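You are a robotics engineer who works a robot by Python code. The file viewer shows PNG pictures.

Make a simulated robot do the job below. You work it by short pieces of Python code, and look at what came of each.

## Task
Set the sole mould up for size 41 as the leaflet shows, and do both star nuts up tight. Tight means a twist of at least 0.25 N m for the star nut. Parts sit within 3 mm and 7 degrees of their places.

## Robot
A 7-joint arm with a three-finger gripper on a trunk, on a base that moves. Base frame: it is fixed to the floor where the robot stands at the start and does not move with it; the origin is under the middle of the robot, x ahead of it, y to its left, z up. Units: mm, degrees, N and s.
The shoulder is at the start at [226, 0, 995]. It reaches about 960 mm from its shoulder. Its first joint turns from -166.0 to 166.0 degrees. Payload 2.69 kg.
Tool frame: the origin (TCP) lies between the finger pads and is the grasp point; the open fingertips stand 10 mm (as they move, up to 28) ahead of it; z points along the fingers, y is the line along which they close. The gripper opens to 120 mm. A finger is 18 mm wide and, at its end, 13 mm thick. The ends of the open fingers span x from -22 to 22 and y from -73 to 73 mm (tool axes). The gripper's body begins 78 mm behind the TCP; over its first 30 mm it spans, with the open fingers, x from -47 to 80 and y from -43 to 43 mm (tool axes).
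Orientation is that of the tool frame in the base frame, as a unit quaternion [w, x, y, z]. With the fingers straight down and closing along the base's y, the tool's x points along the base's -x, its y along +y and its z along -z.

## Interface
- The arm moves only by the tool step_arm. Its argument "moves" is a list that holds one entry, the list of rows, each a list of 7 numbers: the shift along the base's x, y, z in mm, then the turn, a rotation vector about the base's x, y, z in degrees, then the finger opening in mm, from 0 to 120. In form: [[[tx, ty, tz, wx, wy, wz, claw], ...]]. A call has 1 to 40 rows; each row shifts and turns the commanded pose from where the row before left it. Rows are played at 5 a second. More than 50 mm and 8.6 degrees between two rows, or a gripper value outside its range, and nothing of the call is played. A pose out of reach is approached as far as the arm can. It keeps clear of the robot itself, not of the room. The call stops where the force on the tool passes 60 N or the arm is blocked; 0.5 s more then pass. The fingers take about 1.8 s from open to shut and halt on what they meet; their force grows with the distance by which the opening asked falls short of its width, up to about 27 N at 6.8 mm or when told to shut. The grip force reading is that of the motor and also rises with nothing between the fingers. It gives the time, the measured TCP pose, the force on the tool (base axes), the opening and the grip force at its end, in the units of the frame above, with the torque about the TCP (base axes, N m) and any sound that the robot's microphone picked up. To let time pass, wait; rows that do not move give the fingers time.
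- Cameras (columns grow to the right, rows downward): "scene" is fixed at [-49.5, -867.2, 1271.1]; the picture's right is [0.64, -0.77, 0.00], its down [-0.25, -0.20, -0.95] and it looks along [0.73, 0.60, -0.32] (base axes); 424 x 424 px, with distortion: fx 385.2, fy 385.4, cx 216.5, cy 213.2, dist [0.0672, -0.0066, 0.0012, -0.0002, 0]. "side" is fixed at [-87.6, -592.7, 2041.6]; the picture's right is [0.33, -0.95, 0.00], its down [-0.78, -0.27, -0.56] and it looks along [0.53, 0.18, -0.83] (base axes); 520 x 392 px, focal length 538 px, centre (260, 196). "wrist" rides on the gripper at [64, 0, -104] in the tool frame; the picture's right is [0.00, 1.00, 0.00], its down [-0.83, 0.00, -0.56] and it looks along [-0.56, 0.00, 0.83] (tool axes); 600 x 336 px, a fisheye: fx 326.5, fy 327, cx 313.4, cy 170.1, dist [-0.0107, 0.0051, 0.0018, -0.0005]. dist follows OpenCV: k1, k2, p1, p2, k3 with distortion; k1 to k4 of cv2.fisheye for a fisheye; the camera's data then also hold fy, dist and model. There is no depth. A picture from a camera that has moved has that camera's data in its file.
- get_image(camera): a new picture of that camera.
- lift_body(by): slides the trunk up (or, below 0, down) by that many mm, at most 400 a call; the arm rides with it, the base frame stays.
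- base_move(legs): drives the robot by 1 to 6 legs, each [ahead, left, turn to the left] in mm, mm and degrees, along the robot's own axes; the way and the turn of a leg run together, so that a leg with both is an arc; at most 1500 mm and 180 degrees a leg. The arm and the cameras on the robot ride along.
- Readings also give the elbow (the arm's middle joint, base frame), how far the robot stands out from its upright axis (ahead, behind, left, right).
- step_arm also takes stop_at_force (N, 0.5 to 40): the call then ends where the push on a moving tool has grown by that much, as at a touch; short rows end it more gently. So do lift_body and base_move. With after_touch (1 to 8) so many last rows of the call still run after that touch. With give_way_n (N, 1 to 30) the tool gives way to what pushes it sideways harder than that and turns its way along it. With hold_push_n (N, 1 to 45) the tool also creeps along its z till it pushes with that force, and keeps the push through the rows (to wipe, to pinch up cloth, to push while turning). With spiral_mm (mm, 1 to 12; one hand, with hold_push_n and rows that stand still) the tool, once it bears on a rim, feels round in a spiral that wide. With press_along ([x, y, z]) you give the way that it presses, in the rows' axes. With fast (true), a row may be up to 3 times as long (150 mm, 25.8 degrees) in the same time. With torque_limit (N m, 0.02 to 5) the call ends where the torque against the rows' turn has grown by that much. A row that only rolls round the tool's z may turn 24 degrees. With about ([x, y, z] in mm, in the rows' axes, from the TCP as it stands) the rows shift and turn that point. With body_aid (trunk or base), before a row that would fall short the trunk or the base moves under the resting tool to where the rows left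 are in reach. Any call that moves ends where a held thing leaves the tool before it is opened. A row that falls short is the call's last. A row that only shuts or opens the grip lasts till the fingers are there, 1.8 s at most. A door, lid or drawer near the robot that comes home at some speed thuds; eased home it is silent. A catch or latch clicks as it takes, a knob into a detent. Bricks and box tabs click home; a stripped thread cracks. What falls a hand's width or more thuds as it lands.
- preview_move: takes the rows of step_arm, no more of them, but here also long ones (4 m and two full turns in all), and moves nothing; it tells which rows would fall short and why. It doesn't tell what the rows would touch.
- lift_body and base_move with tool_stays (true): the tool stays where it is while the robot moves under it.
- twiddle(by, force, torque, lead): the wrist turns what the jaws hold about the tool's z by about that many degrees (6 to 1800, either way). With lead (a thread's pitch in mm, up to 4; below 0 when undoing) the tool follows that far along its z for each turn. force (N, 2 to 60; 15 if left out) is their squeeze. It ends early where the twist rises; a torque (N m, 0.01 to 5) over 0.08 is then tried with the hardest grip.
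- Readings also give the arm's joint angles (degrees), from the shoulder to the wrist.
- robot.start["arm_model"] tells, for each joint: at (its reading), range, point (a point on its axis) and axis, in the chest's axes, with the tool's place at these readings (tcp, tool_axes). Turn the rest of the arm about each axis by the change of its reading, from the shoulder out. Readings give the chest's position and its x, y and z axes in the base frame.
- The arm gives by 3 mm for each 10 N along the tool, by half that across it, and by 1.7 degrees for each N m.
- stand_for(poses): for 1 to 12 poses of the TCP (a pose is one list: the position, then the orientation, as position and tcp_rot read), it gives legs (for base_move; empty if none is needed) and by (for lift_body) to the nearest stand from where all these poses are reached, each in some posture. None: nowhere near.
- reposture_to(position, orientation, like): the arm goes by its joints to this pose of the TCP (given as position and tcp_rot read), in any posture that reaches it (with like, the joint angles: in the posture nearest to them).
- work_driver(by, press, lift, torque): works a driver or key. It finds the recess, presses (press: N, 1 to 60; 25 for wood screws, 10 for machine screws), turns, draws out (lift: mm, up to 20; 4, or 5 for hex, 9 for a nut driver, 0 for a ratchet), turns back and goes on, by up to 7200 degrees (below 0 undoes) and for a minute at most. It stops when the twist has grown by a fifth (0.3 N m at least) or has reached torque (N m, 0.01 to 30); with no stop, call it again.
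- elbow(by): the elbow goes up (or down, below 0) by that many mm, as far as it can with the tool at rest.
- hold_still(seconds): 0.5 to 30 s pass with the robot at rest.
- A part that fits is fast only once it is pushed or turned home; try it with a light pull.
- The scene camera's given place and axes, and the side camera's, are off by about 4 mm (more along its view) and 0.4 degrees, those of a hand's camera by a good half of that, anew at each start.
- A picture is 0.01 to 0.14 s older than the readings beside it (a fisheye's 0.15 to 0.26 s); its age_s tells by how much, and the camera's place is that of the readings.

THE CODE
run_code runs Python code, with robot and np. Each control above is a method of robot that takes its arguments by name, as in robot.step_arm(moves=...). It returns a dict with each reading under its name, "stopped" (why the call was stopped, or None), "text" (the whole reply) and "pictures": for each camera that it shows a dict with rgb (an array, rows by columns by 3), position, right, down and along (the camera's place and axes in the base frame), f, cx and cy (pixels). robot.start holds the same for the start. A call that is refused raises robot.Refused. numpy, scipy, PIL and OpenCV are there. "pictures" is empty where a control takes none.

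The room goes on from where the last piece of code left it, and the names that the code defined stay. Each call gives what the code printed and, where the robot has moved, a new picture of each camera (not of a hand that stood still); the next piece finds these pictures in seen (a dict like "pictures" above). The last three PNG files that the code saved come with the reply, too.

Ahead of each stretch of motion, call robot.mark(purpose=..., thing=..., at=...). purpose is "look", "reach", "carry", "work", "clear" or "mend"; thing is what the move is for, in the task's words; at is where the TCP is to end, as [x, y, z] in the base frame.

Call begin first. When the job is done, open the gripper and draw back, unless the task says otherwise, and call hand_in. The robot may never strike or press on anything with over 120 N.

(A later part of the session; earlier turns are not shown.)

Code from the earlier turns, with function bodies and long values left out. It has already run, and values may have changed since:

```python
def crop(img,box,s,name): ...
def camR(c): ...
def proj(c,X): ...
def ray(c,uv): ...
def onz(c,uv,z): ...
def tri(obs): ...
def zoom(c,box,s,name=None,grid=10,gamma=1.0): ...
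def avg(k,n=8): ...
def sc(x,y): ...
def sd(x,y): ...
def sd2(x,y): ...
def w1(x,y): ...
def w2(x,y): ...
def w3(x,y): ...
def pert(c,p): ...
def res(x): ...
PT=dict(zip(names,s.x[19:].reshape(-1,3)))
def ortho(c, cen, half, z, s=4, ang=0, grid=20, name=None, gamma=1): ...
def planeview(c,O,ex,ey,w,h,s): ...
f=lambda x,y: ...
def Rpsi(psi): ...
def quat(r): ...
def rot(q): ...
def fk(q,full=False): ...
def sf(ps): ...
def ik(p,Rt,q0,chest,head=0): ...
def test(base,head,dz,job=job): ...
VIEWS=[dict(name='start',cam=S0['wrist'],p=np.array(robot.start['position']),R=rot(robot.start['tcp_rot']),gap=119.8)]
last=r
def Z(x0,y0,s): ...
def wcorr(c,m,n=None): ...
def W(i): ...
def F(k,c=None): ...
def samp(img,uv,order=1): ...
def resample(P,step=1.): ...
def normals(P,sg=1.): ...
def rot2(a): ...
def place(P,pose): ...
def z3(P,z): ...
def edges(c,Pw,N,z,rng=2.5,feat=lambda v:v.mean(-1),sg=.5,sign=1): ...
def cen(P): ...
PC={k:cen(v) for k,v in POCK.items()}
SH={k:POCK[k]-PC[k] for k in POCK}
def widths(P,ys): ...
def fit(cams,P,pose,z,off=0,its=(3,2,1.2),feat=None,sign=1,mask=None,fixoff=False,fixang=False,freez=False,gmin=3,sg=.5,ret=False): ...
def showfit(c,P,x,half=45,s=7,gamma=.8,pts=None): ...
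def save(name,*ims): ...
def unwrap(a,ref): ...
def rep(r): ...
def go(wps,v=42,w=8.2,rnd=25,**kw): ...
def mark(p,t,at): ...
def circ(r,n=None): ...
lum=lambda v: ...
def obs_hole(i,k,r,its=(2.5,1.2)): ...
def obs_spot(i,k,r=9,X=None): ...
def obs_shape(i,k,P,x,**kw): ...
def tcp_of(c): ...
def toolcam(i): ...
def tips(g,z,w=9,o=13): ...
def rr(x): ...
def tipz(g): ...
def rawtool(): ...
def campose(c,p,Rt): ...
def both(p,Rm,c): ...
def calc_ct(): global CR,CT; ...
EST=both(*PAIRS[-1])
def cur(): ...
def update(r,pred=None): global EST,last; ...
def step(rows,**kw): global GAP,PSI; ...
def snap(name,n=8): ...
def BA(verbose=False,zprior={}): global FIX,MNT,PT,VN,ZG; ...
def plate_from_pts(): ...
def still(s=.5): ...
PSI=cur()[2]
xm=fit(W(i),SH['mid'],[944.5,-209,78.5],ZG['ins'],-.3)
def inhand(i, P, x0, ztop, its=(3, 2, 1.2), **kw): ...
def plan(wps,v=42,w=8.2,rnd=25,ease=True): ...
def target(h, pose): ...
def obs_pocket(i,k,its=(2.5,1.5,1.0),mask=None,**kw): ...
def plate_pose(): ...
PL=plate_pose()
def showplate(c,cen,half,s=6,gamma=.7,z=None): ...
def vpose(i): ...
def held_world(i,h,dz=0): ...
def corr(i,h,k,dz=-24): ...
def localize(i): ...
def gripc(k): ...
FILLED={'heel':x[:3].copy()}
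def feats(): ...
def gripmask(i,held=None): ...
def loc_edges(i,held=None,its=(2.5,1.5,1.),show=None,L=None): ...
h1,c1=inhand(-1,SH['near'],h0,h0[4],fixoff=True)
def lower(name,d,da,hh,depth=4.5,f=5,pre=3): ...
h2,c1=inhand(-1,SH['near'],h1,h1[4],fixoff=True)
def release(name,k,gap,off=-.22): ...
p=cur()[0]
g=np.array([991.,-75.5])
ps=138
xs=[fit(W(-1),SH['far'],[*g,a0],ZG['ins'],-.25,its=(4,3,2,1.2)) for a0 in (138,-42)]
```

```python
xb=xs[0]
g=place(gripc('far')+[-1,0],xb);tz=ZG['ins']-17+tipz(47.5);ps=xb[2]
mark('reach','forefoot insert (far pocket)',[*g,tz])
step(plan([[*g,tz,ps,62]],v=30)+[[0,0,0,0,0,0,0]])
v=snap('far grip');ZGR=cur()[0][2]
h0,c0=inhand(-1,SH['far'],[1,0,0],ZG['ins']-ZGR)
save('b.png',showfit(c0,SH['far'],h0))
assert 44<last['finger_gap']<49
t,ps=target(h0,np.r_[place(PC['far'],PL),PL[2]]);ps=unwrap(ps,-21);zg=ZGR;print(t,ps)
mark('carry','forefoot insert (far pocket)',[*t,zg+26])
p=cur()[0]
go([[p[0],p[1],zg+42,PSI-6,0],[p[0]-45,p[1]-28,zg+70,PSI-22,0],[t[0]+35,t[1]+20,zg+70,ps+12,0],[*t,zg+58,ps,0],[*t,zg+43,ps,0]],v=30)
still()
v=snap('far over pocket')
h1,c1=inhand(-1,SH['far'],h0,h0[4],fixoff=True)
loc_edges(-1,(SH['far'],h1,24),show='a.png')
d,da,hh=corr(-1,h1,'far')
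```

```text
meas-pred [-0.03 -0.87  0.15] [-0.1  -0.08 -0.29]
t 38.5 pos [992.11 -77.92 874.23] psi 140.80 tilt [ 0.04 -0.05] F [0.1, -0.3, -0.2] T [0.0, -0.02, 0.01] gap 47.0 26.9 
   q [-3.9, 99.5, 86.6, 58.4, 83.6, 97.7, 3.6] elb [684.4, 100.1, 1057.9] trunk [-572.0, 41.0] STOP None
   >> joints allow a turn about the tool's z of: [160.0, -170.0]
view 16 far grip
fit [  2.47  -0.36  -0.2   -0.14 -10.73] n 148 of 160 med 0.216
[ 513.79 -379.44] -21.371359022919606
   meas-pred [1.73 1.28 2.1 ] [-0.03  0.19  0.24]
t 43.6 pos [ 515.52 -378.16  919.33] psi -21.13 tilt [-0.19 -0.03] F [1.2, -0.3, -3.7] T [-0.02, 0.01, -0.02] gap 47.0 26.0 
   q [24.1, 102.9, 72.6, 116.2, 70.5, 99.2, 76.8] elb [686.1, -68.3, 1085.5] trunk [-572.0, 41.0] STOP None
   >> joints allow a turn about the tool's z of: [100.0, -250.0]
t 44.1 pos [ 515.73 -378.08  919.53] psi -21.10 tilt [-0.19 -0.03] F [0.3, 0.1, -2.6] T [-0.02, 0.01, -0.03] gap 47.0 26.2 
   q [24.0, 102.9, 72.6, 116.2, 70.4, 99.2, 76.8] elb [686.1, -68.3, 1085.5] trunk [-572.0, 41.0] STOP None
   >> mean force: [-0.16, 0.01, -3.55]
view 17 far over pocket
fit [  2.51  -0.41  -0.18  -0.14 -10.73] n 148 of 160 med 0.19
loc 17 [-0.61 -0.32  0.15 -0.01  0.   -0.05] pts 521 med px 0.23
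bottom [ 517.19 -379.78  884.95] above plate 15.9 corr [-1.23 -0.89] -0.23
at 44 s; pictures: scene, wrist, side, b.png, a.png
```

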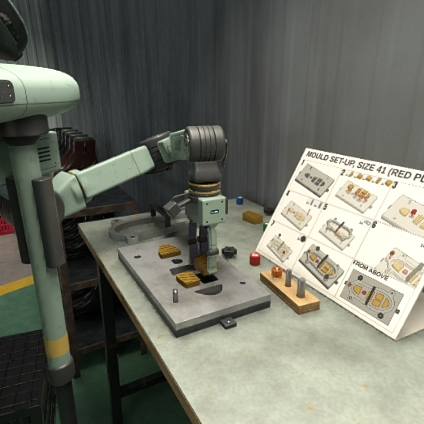

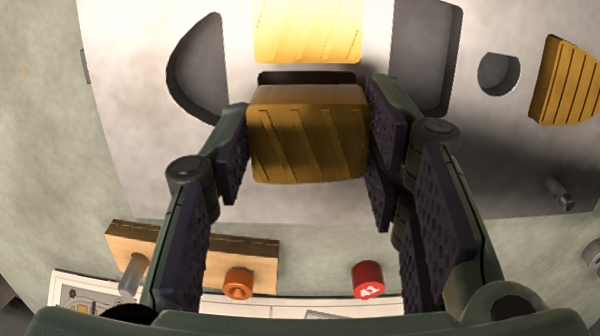

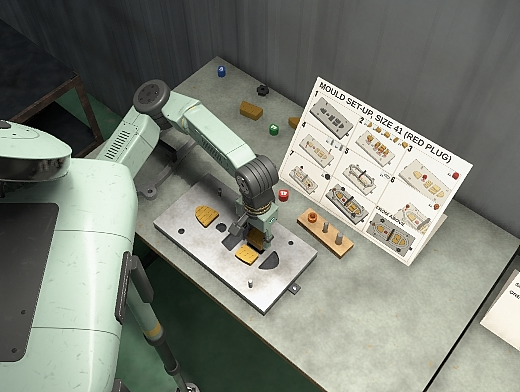

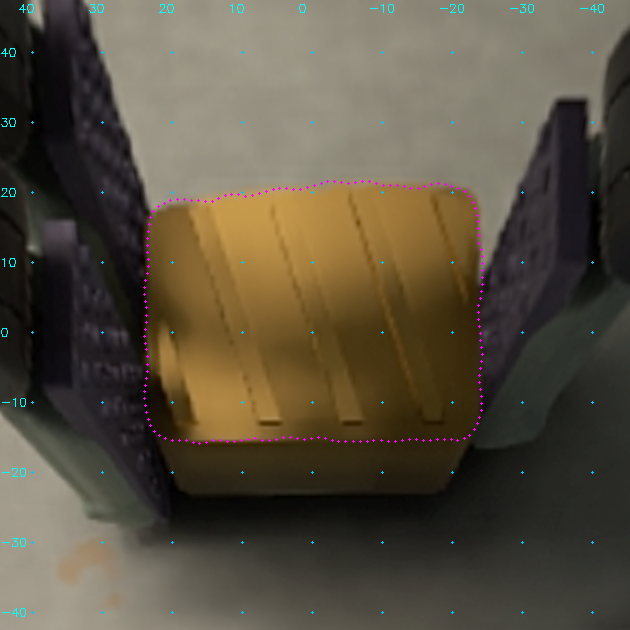

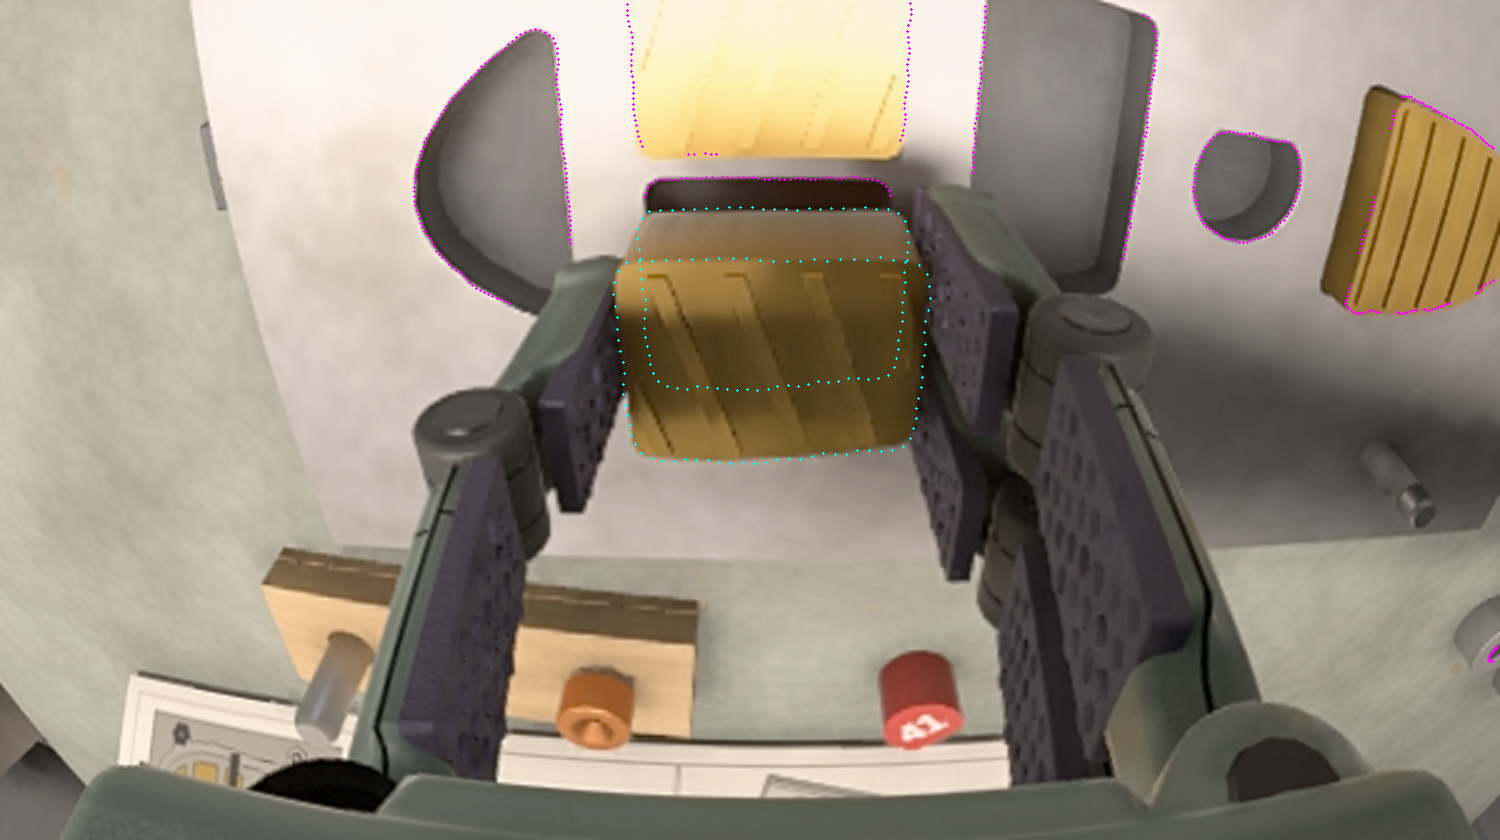

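```python
h1,c1=inhand(-1,SH['far'],np.r_[h0[:3],-.22],h0[4],fixoff=True,freez=True)
d,da,hh=corr(-1,h1,'far')
lower('forefoot insert (far pocket)',d,da,hh,depth=4.5,f=6)
h2,c1=inhand(-1,SH['far'],h1,h1[4],fixoff=True)
loc_edges(-1,(SH['far'],h2,24),show='a.png');d,da,hh=corr(-1,h2,'far')
```

```text
fit [  2.36  -0.42  -0.16  -0.22 -10.53] n 147 of 160 med 0.16
bottom [ 517.04 -379.73  885.15] above plate 16.1 corr [-1.08 -0.94] -0.25
   meas-pred [-1.03 -1.34 -0.61] [-0.13 -0.13 -0.24]
t 46.1 pos [ 514.09 -379.75  898.56] psi -21.48 tilt [-0.12 -0.09] F [1.9, -0.6, -3.1] T [-0.04, -0.05, -0.03] gap 47.0 26.7 
   q [24.1, 101.5, 74.9, 117.7, 72.8, 97.6, 76.7] elb [687.6, -70.6, 1074.7] trunk [-572.0, 41.0] STOP None
   >> joints allow a turn about the tool's z of: [100.0, -250.0]
t 46.7 pos [ 513.62 -380.33  898.29] psi -21.61 tilt [-0.06 -0.17] F [1.5, -1.9, -3.5] T [0.01, -0.05, -0.03] gap 47.0 26.9 
   q [24.1, 101.5, 74.9, 117.7, 72.8, 97.6, 76.7] elb [687.6, -70.6, 1074.7] trunk [-572.0, 41.0] STOP None
   >> mean force: [2.29, -1.14, -3.12]
view 18 forefoot insert (far pocket) in
fit [  2.38  -0.41  -0.27  -0.22 -10.53] n 147 of 160 med 0.136
loc 18 [ 0.37  0.65 -0.27  0.06 -0.03 -0.06] pts 377 med px 0.23
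bottom [ 516.07 -380.95  863.5 ] above plate -5.5 corr [-0.12  0.27] 0.37
at 47 s; pictures: scene, wrist, side, a.png
```

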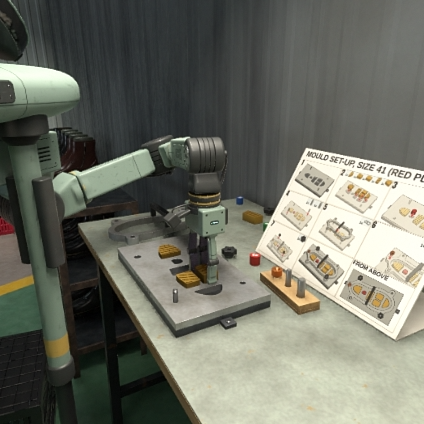

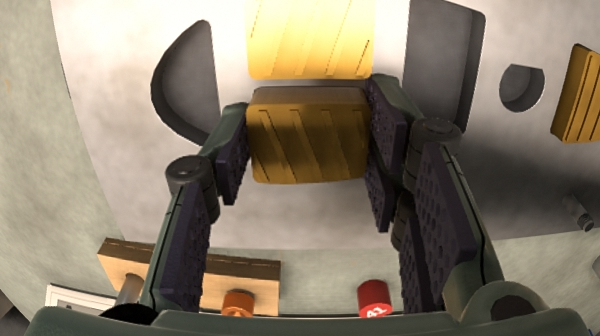

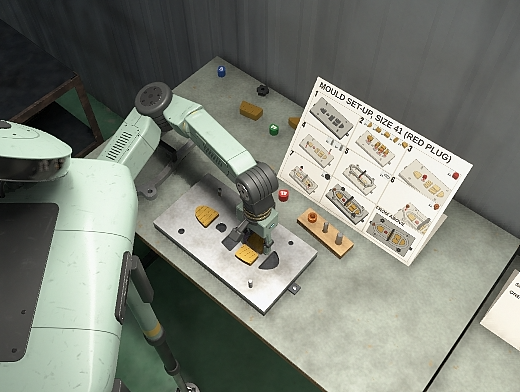

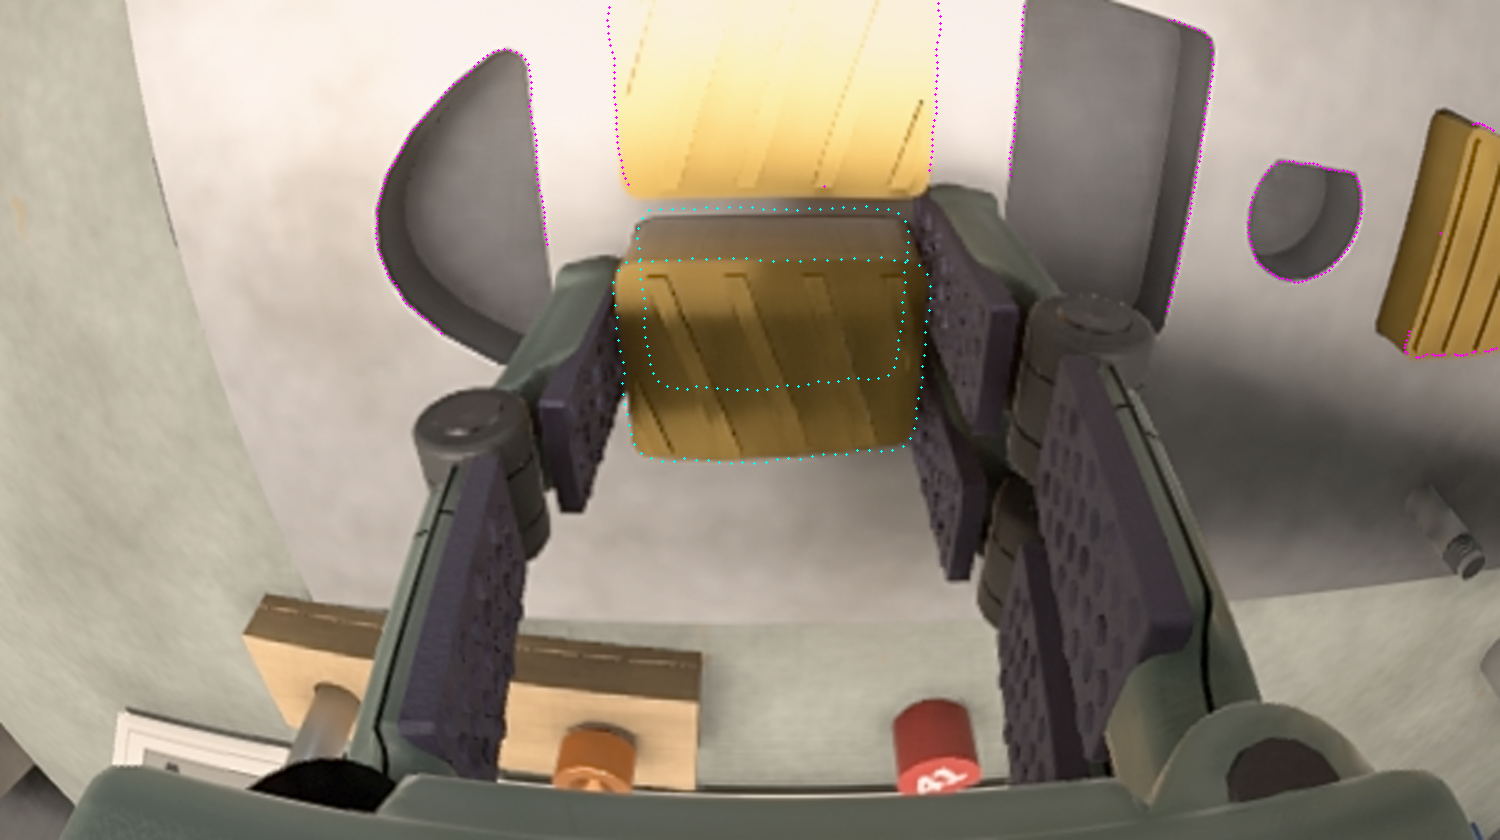

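```python
x=release('forefoot insert (far pocket)','far',54)
xm=fit([W(1),W(4)],SH['mid'],xm[:3],ZG['ins'],-.3)
xt=fit([W(2)],SH['toe'],[945.5,-361,-71.5],ZG['ins'],-.4)
save('b.png',showfit(W(4),SH['mid'],xm),showfit(W(2),SH['toe'],xt))
print(gripc('mid'),gripc('toe'),SH['toe'][SH['toe'][:,1].argmin()])
```

```text
meas-pred [-1.47  1.1  -0.34] [ 0.03 -0.02 -0.01]
t 47.6 pos [ 512.81 -379.73  898.1 ] psi -21.61 tilt [-0.05 -0.15] F [-0.4, 1.0, -0.2] T [0.0, 0.01, -0.02] gap 53.7 0.0 
   q [24.2, 101.5, 74.9, 117.8, 72.7, 97.5, 76.5] elb [688.9, -69.3, 1075.9] trunk [-572.0, 41.0] STOP None
   >> mean force: [0.61, -0.07, -0.49]
   >> joints allow a turn about the tool's z of: [100.0, -250.0]
view 19 forefoot insert (far pocket) released
loc 19 [-0.28  0.24 -0.04  0.03  0.   -0.07] pts 378 med px 0.22
fit [ 517.12 -381.07  -21.52   -0.22  878.96] n 160 of 160 med 0.187
[ 515.96 -380.68] proud 9.952227298460343
fit [ 943.27 -208.58   78.75   -0.45  863.5 ] n 362 of 390 med 0.219
fit [ 942.67 -360.56  -71.81   -0.84  863.5 ] n 148 of 157 med 0.193
[0.   0.55] [ 0.   -2.92] [  0.9  -19.68]
at 48 s; pictures: scene, wrist, side, a.png, b.png
```

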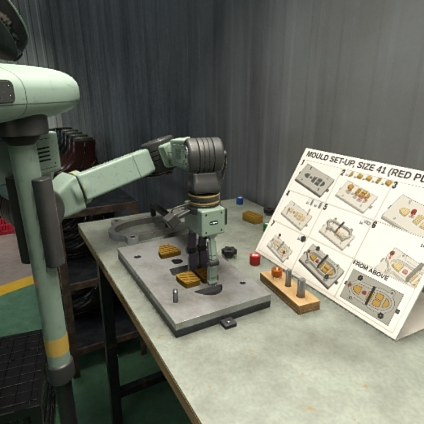

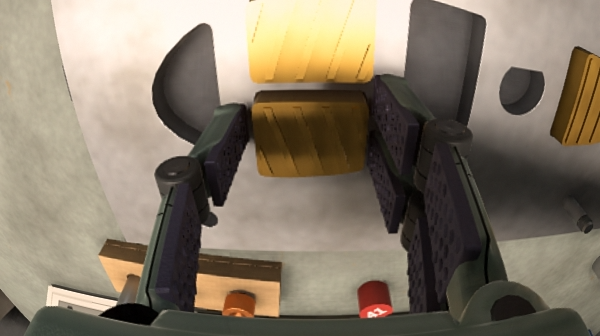

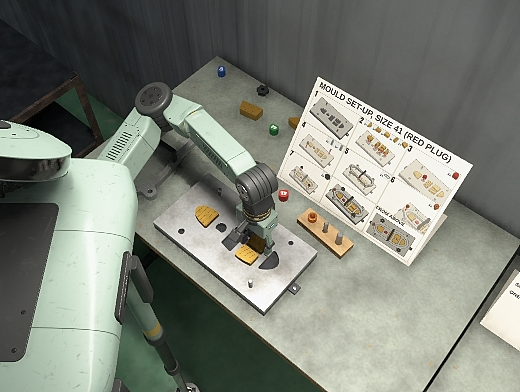

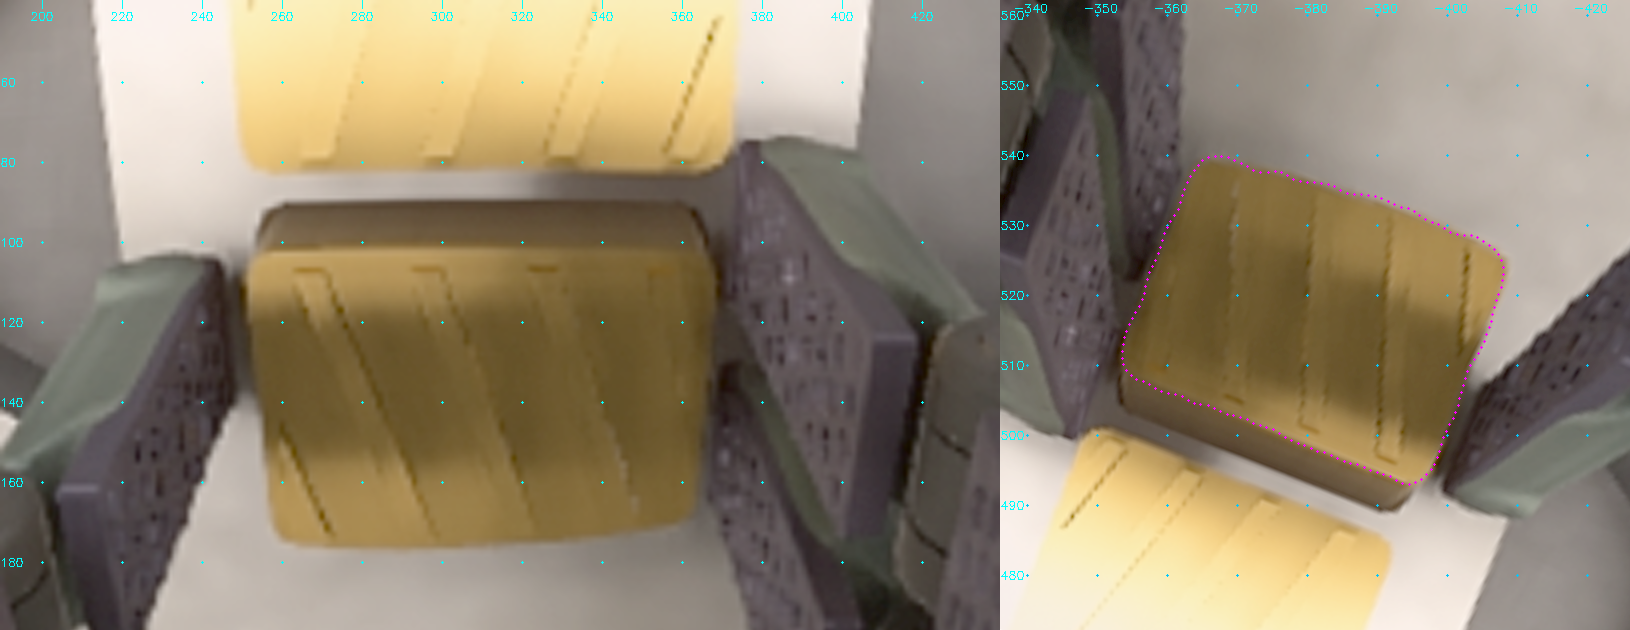

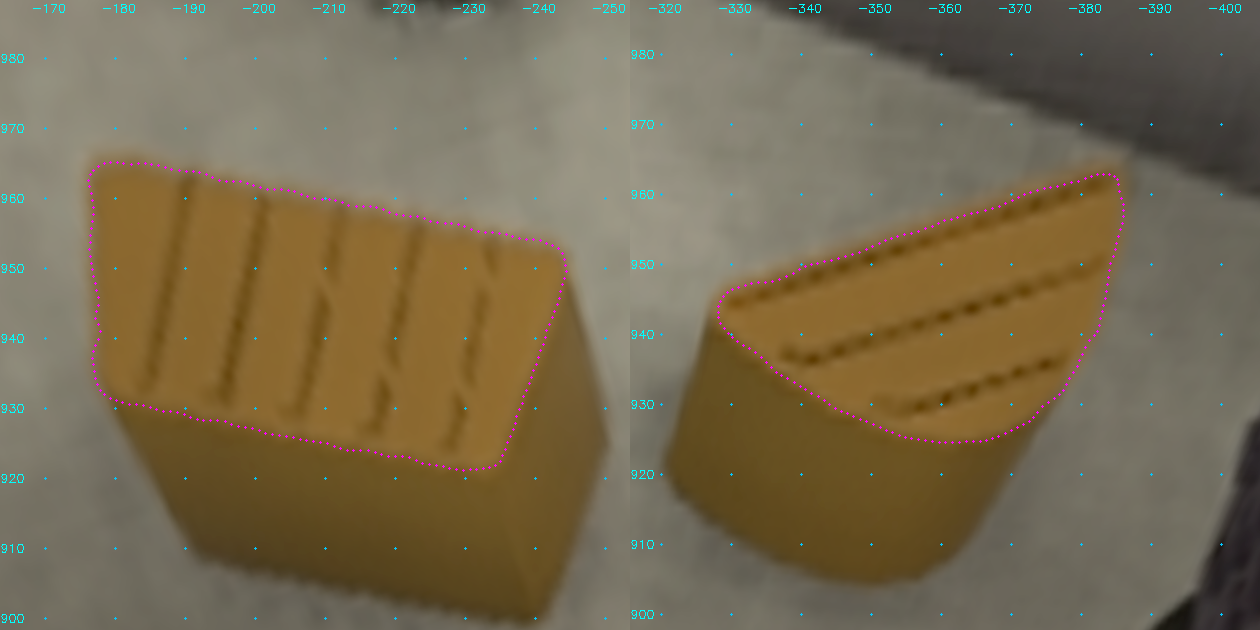

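```python
g=place(gripc('mid'),xm);tz=ZG['ins']-17+tipz(35);ps=xm[2];p=cur()[0]
mark('reach','waist insert',[*g,tz])
rows=plan([[p[0],p[1],935,PSI,54],[p[0]+40,p[1]+16,955,PSI+8,54],[g[0]-35,g[1]-14,950,ps-4,52],[*g,912,ps,52],[*g,tz,ps,52]],v=44)
print(robot.preview_move(moves=[rows])['text'])
step(rows+[[0,0,0,0,0,0,0]])
v=snap('mid grip');ZGR=cur()[0][2]
h0,c0=inhand(-1,SH['mid'],[0,-.5,0],ZG['ins']-ZGR)
h0,c0=inhand(-1,SH['mid'],np.r_[h0[:3],-.22],h0[4],fixoff=True,freez=True)
save('b.png',showfit(c0,SH['mid'],h0))
assert 32<last['finger_gap']<37
t,ps=target(h0,np.r_[place(PC['mid'],PL),PL[2]]);ps=unwrap(ps,-21);zg=ZGR;print(t,ps)
mark('carry','waist insert',[*t,zg+25])
p=cur()[0]
go([[p[0],p[1],zg+42,PSI-4,0],[p[0]-48,p[1]-18,zg+70,PSI-15,0],[t[0]+38,t[1]+4,zg+70,ps+8,0],[*t,zg+56,ps,0],[*t,zg+38,ps,0]],v=30)
still()
v=snap('mid over pocket')
h1,c1=inhand(-1,SH['mid'],h0,h0[4],fixoff=True,freez=True)
loc_edges(-1,(SH['mid'],h1,24),show='a.png')
d,da,hh=corr(-1,h1,'mid')
```

```text
every row is in reach
   meas-pred [-0.76  0.39 -0.8 ] [0.1  0.09 0.19]
t 52.3 pos [ 942.32 -208.26  874.06] psi 78.84 tilt [-0.05  0.05] F [2.2, 2.3, 0.1] T [-0.08, -0.04, 0.05] gap 33.8 26.6 
   q [4.6, 102.2, 90.0, 65.7, 78.7, 95.1, 49.8] elb [690.0, 51.5, 1071.3] trunk [-572.0, 41.0] STOP None
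   >> joints allow a turn about the tool's z of: [120.0, -230.0]
view 20 mid grip
fit [ -0.93  -0.53  -0.02  -0.23 -10.56] n 181 of 195 med 0.127
fit [ -0.98  -0.52  -0.05  -0.22 -10.36] n 182 of 195 med 0.146
[ 514.86 -318.29] -21.524953972035714
   meas-pred [ 1.62 -0.06 -0.36] [ 0.04 -0.38  0.27]
t 57.2 pos [ 515.75 -318.32  911.86] psi -21.39 tilt [0.19 0.02] F [-0.1, -0.2, -4.8] T [-0.02, 0.01, 0.02] gap 33.8 26.5 
   q [13.6, 105.4, 71.6, 126.4, 66.9, 95.1, 77.2] elb [689.4, -2.5, 1100.9] trunk [-572.0, 41.0] STOP None
   >> joints allow a turn about the tool's z of: [100.0, -250.0]
t 57.7 pos [ 516.44 -318.3   911.71] psi -21.25 tilt [0.39 0.04] F [0.4, -0.2, -4.1] T [-0.01, -0.01, 0.01] gap 33.8 27.1 
   q [13.6, 105.4, 71.6, 126.4, 66.9, 95.1, 77.1] elb [689.4, -2.5, 1100.9] trunk [-572.0, 41.0] STOP None
   >> mean force: [-0.47, -0.03, -4.51]
view 21 mid over pocket
fit [ -1.07  -0.49  -0.36  -0.22 -10.04] n 185 of 195 med 0.146
loc 21 [-0.33 -0.18 -0.17 -0.09  0.03 -0.01] pts 543 med px 0.33
bottom [ 515.08 -318.75  877.5 ] above plate 8.5 corr [-1.32  0.34] 0.05
at 58 s; pictures: scene, wrist, side, b.png, a.png
```

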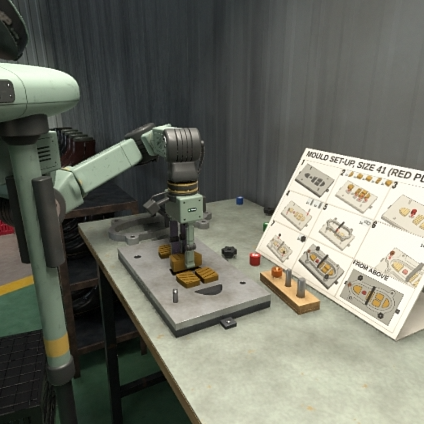

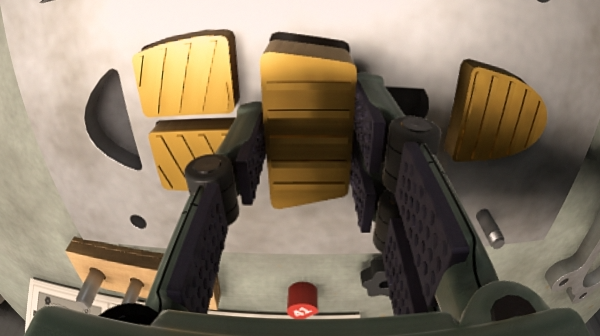

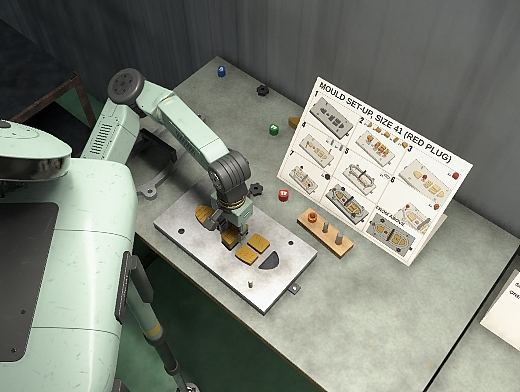

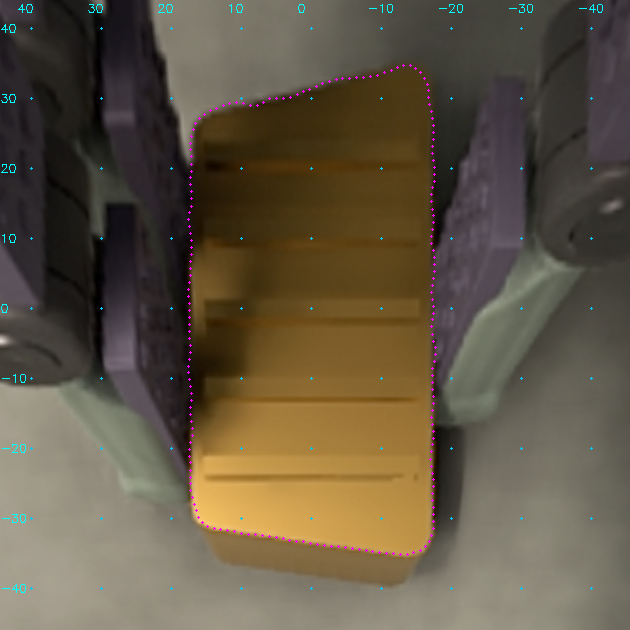

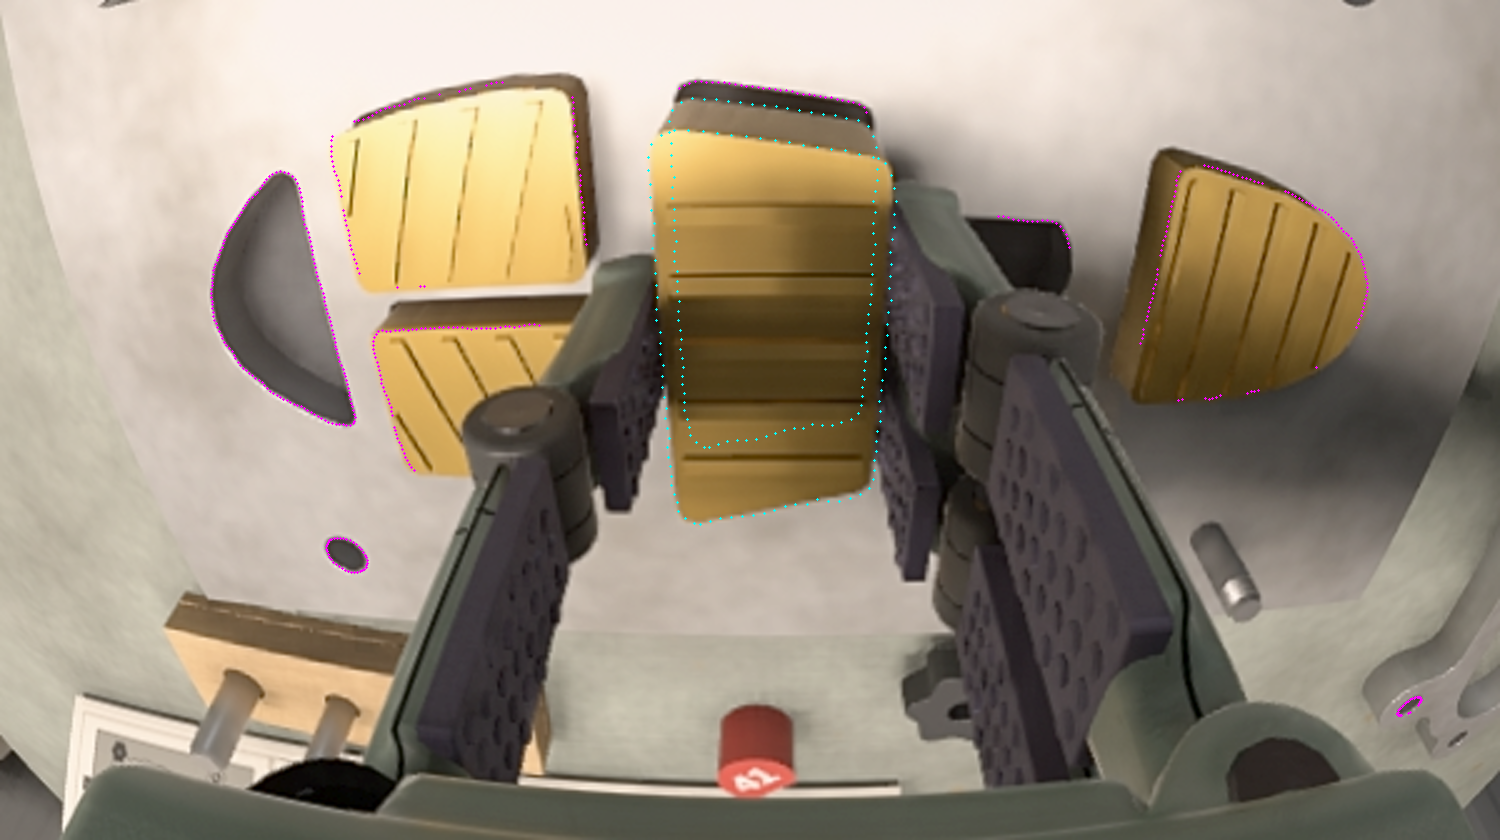

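```python
lower('waist insert',d*.8,0,hh,depth=4.5,f=6)
h2,c1=inhand(-1,SH['mid'],h1,h1[4],fixoff=True)
loc_edges(-1,(SH['mid'],h2,24),show='b.png');d,da,hh=corr(-1,h2,'mid')
if hh<-3: x=release('waist insert','mid',38)
```

```text
meas-pred [-0.51 -0.77  0.38] [ 0.13 -0.03 -0.08]
t 59.1 pos [ 515.11 -318.45  898.94] psi -21.29 tilt [0.41 0.1 ] F [2.1, 1.3, -3.5] T [0.12, 0.01, -0.03] gap 33.8 26.4 
   q [13.8, 104.8, 73.1, 127.4, 68.3, 94.2, 76.7] elb [688.9, -6.8, 1100.2] trunk [-572.0, 41.0] STOP None
   >> joints allow a turn about the tool's z of: [100.0, -250.0]
t 59.6 pos [ 514.83 -318.8   899.12] psi -21.34 tilt [0.43 0.17] F [1.5, 1.8, -3.7] T [0.04, -0.01, -0.04] gap 33.8 26.5 
   q [13.8, 104.8, 73.1, 127.4, 68.3, 94.2, 76.7] elb [688.9, -6.8, 1100.2] trunk [-572.0, 41.0] STOP None
   >> mean force: [1.73, 1.97, -4.27]
view 22 waist insert in
fit [ -1.08  -0.55  -0.36  -0.22 -10.04] n 179 of 195 med 0.196
loc 22 [-0.14  0.44 -0.27 -0.05 -0.03 -0.01] pts 478 med px 0.41
bottom [ 513.8  -318.51  864.84] above plate -4.2 corr [-0.05  0.1 ] 0.14
   meas-pred [ 0.11 -0.16  0.51] [-0.32  0.23 -0.13]
t 60.4 pos [ 514.89 -318.89  899.4 ] psi -21.40 tilt [0.31 0.01] F [-0.4, 0.4, 0.0] T [0.02, 0.0, -0.01] gap 37.7 0.0 
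   q [13.6, 104.6, 73.0, 127.4, 68.3, 94.1, 76.9] elb [687.8, -4.1, 1094.3] trunk [-572.0, 41.0] STOP None
   >> mean force: [0.39, 0.33, -0.8]
   >> joints allow a turn about the tool's z of: [100.0, -250.0]
view 23 waist insert released
loc 23 [-0.22  0.37 -0.15 -0.11  0.05 -0.04] pts 438 med px 0.36
fit [ 513.99 -318.64  -21.95   -0.22  879.65] n 187 of 195 med 0.186
[ 513.75 -318.41] proud 10.63839529008817
at 60 s; pictures: scene, wrist, side, b.png, a.png
```

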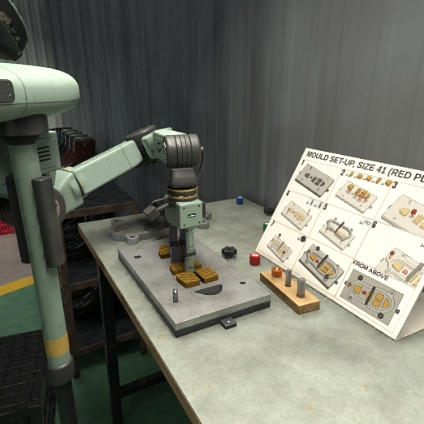

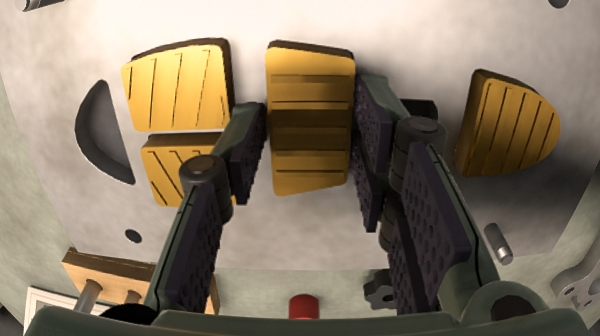

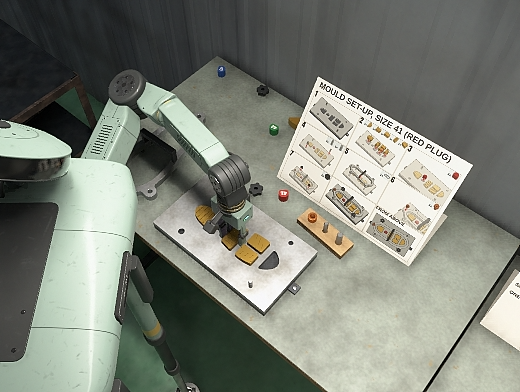

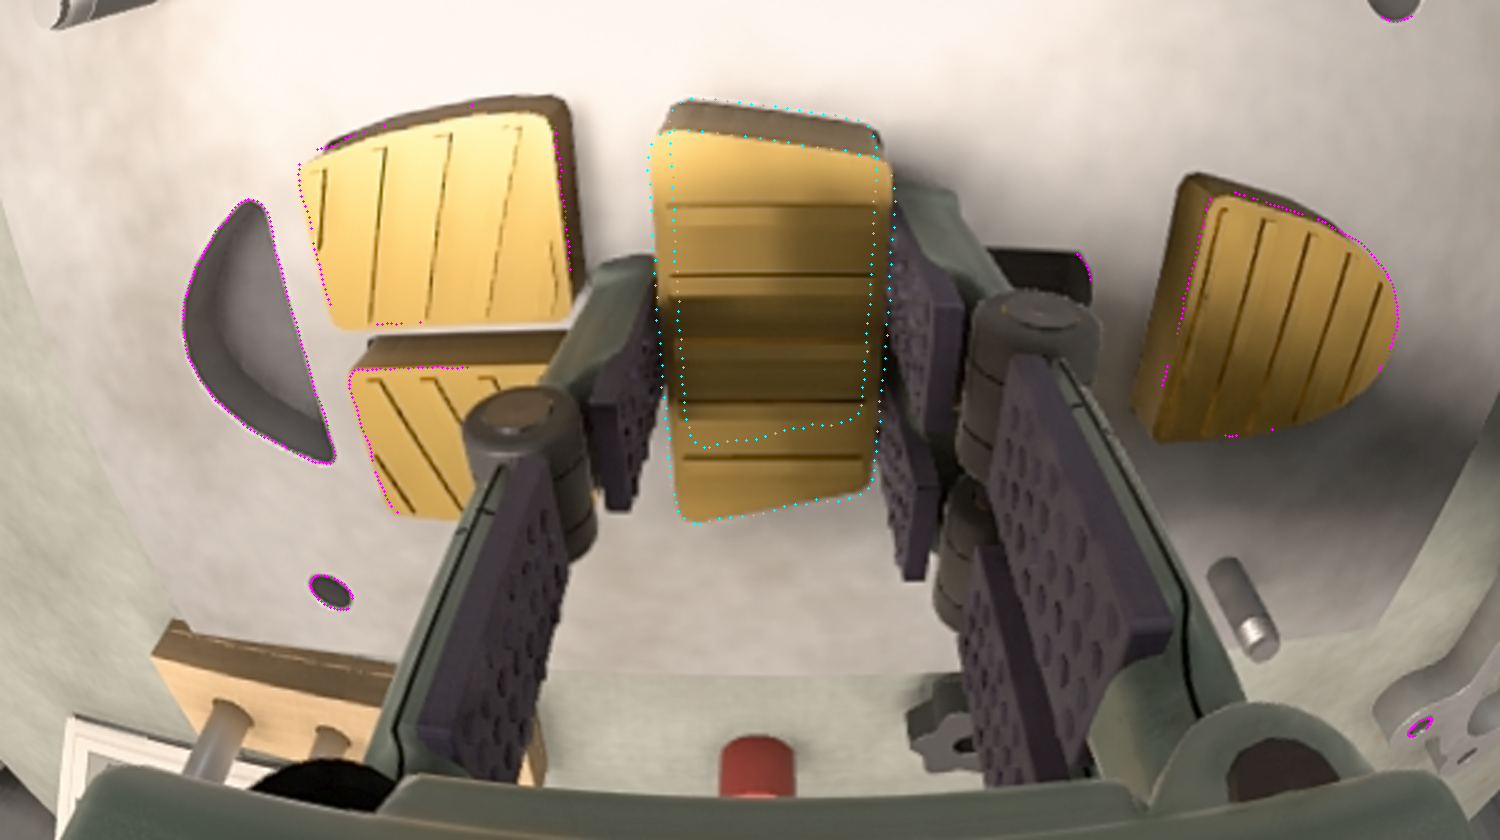

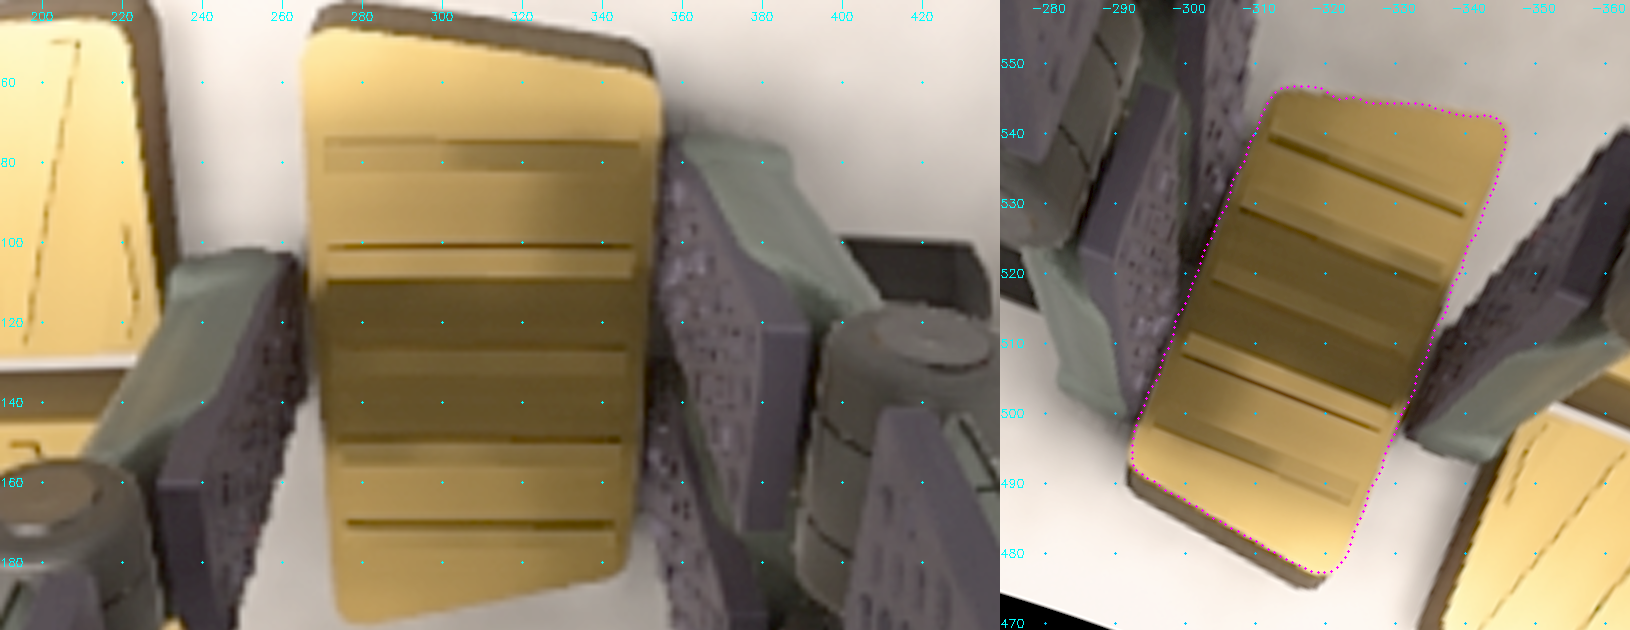

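```python
uu=rot2(PL[2])@[0,1.];nn=rot2(PL[2])@[1.,0]
print(PT['leafTL'],PT['leafBL'],PT['leafTL'][:2]@uu,PT['leafBL'][:2]@uu,PT['leafTL'][:2]@nn,PT['leafBL'][:2]@nn)
g=place(np.array([.7,-2.9]),xt);ps=xt[2]+360;p=cur()[0];print(g,g@uu,g@nn)
gh=g+uu*18
mark('reach','toe insert',[*g,875])
rows=[[0,0,6,0,0,0,38],[0,0,14,0,0,0,38]]
E0=EST;EST=(EST[0]+[0,0,20],EST[1])
rows+=plan([[p[0]+8,p[1]+2,948,PSI+6,40],[640,-275,955,90,52],[860,-275,945,ps-25,52],[*(gh+uu*18-nn*8),925,ps,52],[*gh,912,ps,52]],v=40,w=17)
EST=E0
print(len(rows),robot.preview_move(moves=[rows])['text'])
step(rows,fast=True);still()
v=snap('toe hover')
xt=fit(W(-1),SH['toe'],xt[:3],ZG['ins'],-.3)
S2={k:avg(k,2) for k in ['scene','side']}
save('a.png',zoom(S2['side'],(240,40,360,160),6,None,grid=0,gamma=.7),zoom(S2['scene'],(230,110,350,230),6,None,grid=0,gamma=.7))
save('b.png',showfit(W(-1),SH['toe'],xt))
```

```text
[ 886.21 -408.55 1104.58] [ 745.81 -354.66  842.87] -54.134875769436704 -55.63879876530116 974.3450999829313 823.9642930402568
[ 940.14 -362.13] 8.864842372936275 1007.4303894631718
24 every row is in reach
   meas-pred [0.53 1.52 1.69] [ 0.2   0.12 -0.06]
t 65.8 pos [ 947.29 -343.87  913.69] psi 288.14 tilt [-0.12  0.2 ] F [0.9, 0.0, -0.5] T [-0.05, 0.01, -0.02] gap 52.0 0.0 
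   q [32.0, 106.9, 103.0, 33.6, 69.9, 97.3, -153.5] elb [674.2, -111.4, 1090.3] trunk [-572.0, 41.0] STOP None
   >> joints allow a turn about the tool's z of: [320.0, -20.0]
t 66.3 pos [ 947.22 -343.99  913.8 ] psi 288.10 tilt [-0.02  0.13] F [-0.3, 0.3, 0.3] T [-0.01, -0.02, -0.01] gap 52.0 0.0 
   q [31.9, 106.9, 103.0, 33.6, 69.9, 97.2, -153.5] elb [674.2, -111.4, 1090.3] trunk [-572.0, 41.0] STOP None
   >> mean force: [0.32, -0.02, -0.29]
view 24 toe hover
fit [ 942.97 -359.85  -71.75   -0.28  863.5 ] n 157 of 157 med 0.114
at 66 s; pictures: scene, wrist, side, a.png, b.png
```

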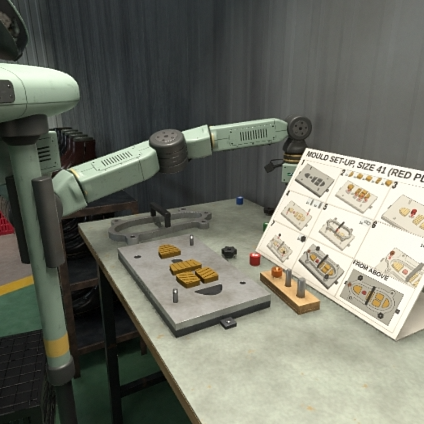

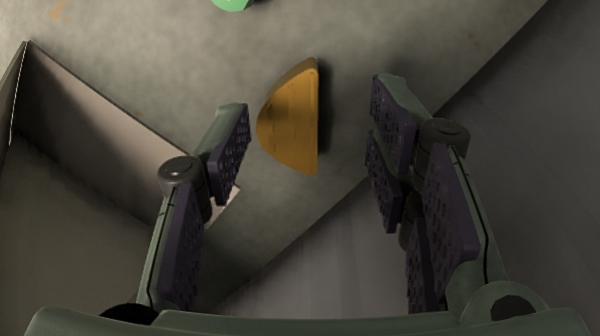

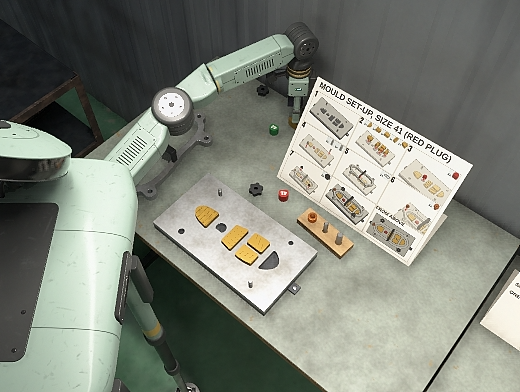

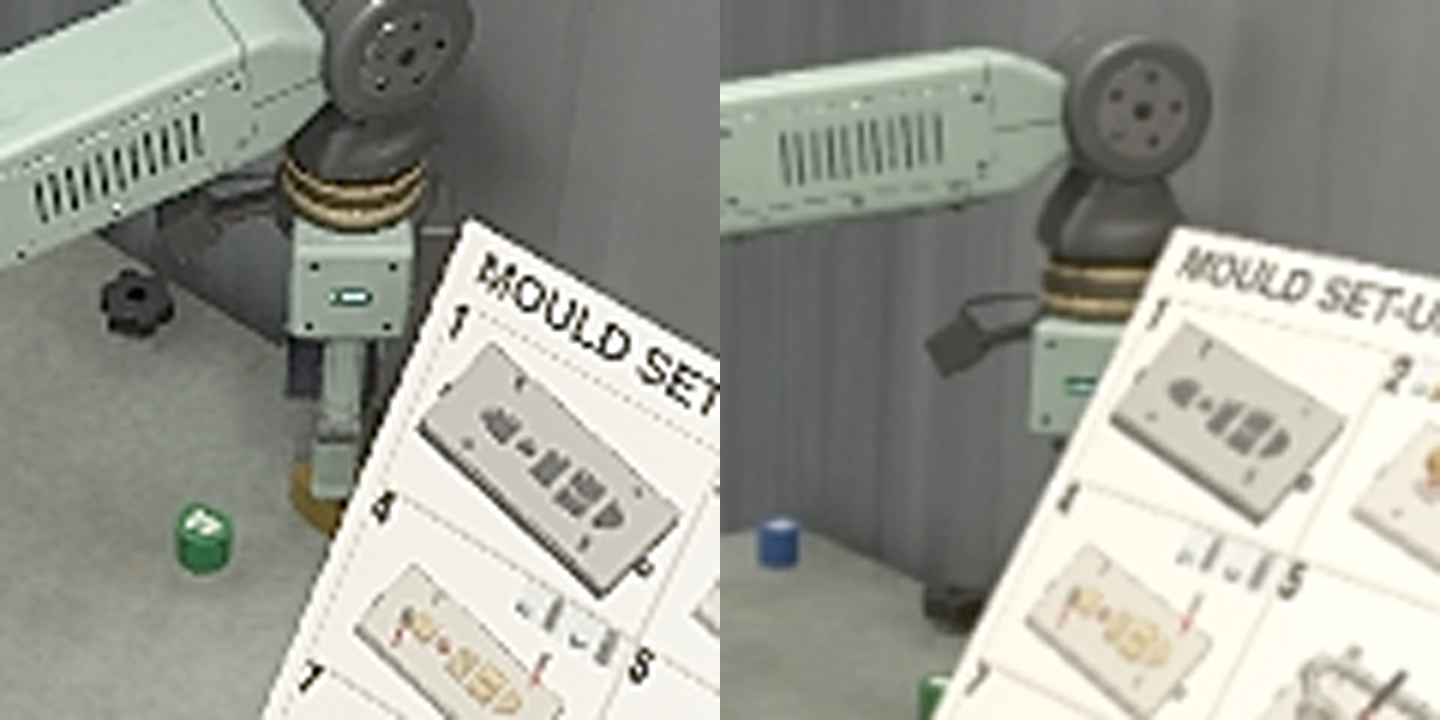

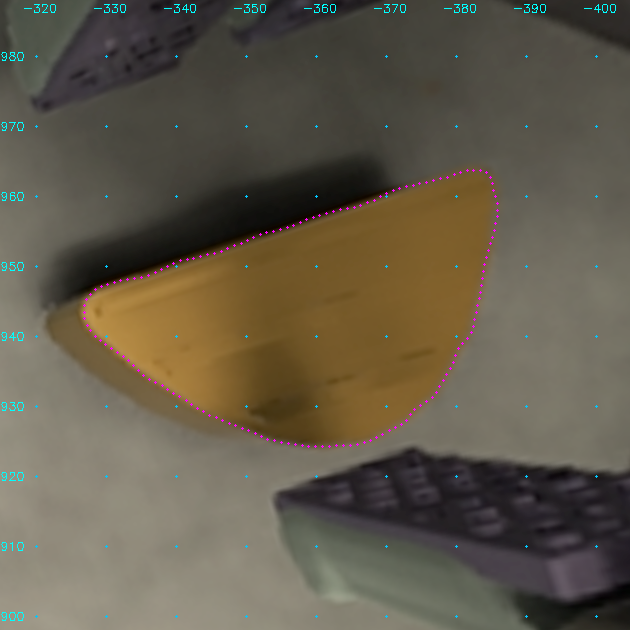

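```python
a=Z(240,40,6);b=lambda x,y:Z(230,110,6)(x-720,y)
for nm,u1,u2 in [('cap',a(406,57),b(1143,110)),('logo',a(351,298),b(1080,387)),('screw',a(314,267),b(1052,345)),('vent',a(197,133),b(937,143)),('cam',a(187,230),b(955,345))]:
    X,e=tri([(F('side'),u1),(F('scene'),u2)]);print(nm,X,e,'u',X[:2]@uu,'tool',cur()[1].inv().apply(X-cur()[0]))
```

```text
cap [ 922.47 -369.24 1147.89] [array([ 0.3, -0.1]), array([-0.2,  0.1])] u -4.241221822713104 tool [ -15.78  -31.28 -234.14]
logo [ 906.44 -357.01 1022.16] [array([-0.3,  0.1]), array([ 0.3, -0.1])] u 1.2341006115652866 tool [   0.54  -42.76 -108.37]
screw [ 902.51 -341.7  1040.3 ] [array([ 0.2, -0.1]), array([-0.2,  0.1])] u 14.024101938322632 tool [  16.35  -41.74 -126.48]
vent [ 866.82 -297.43 1133.65] [array([-0.1,  0. ]), array([ 0.1, -0. ])] u 42.075821188458384 tool [  69.73  -61.86 -219.72]
cam [ 917.18 -279.63 1029.51] [array([ 0.4, -0.2]), array([-0.3,  0.1])] u 77.13944160696079 tool [  70.77   -8.51 -115.56]
at 66 s; pictures: none, as the robot has not moved
```

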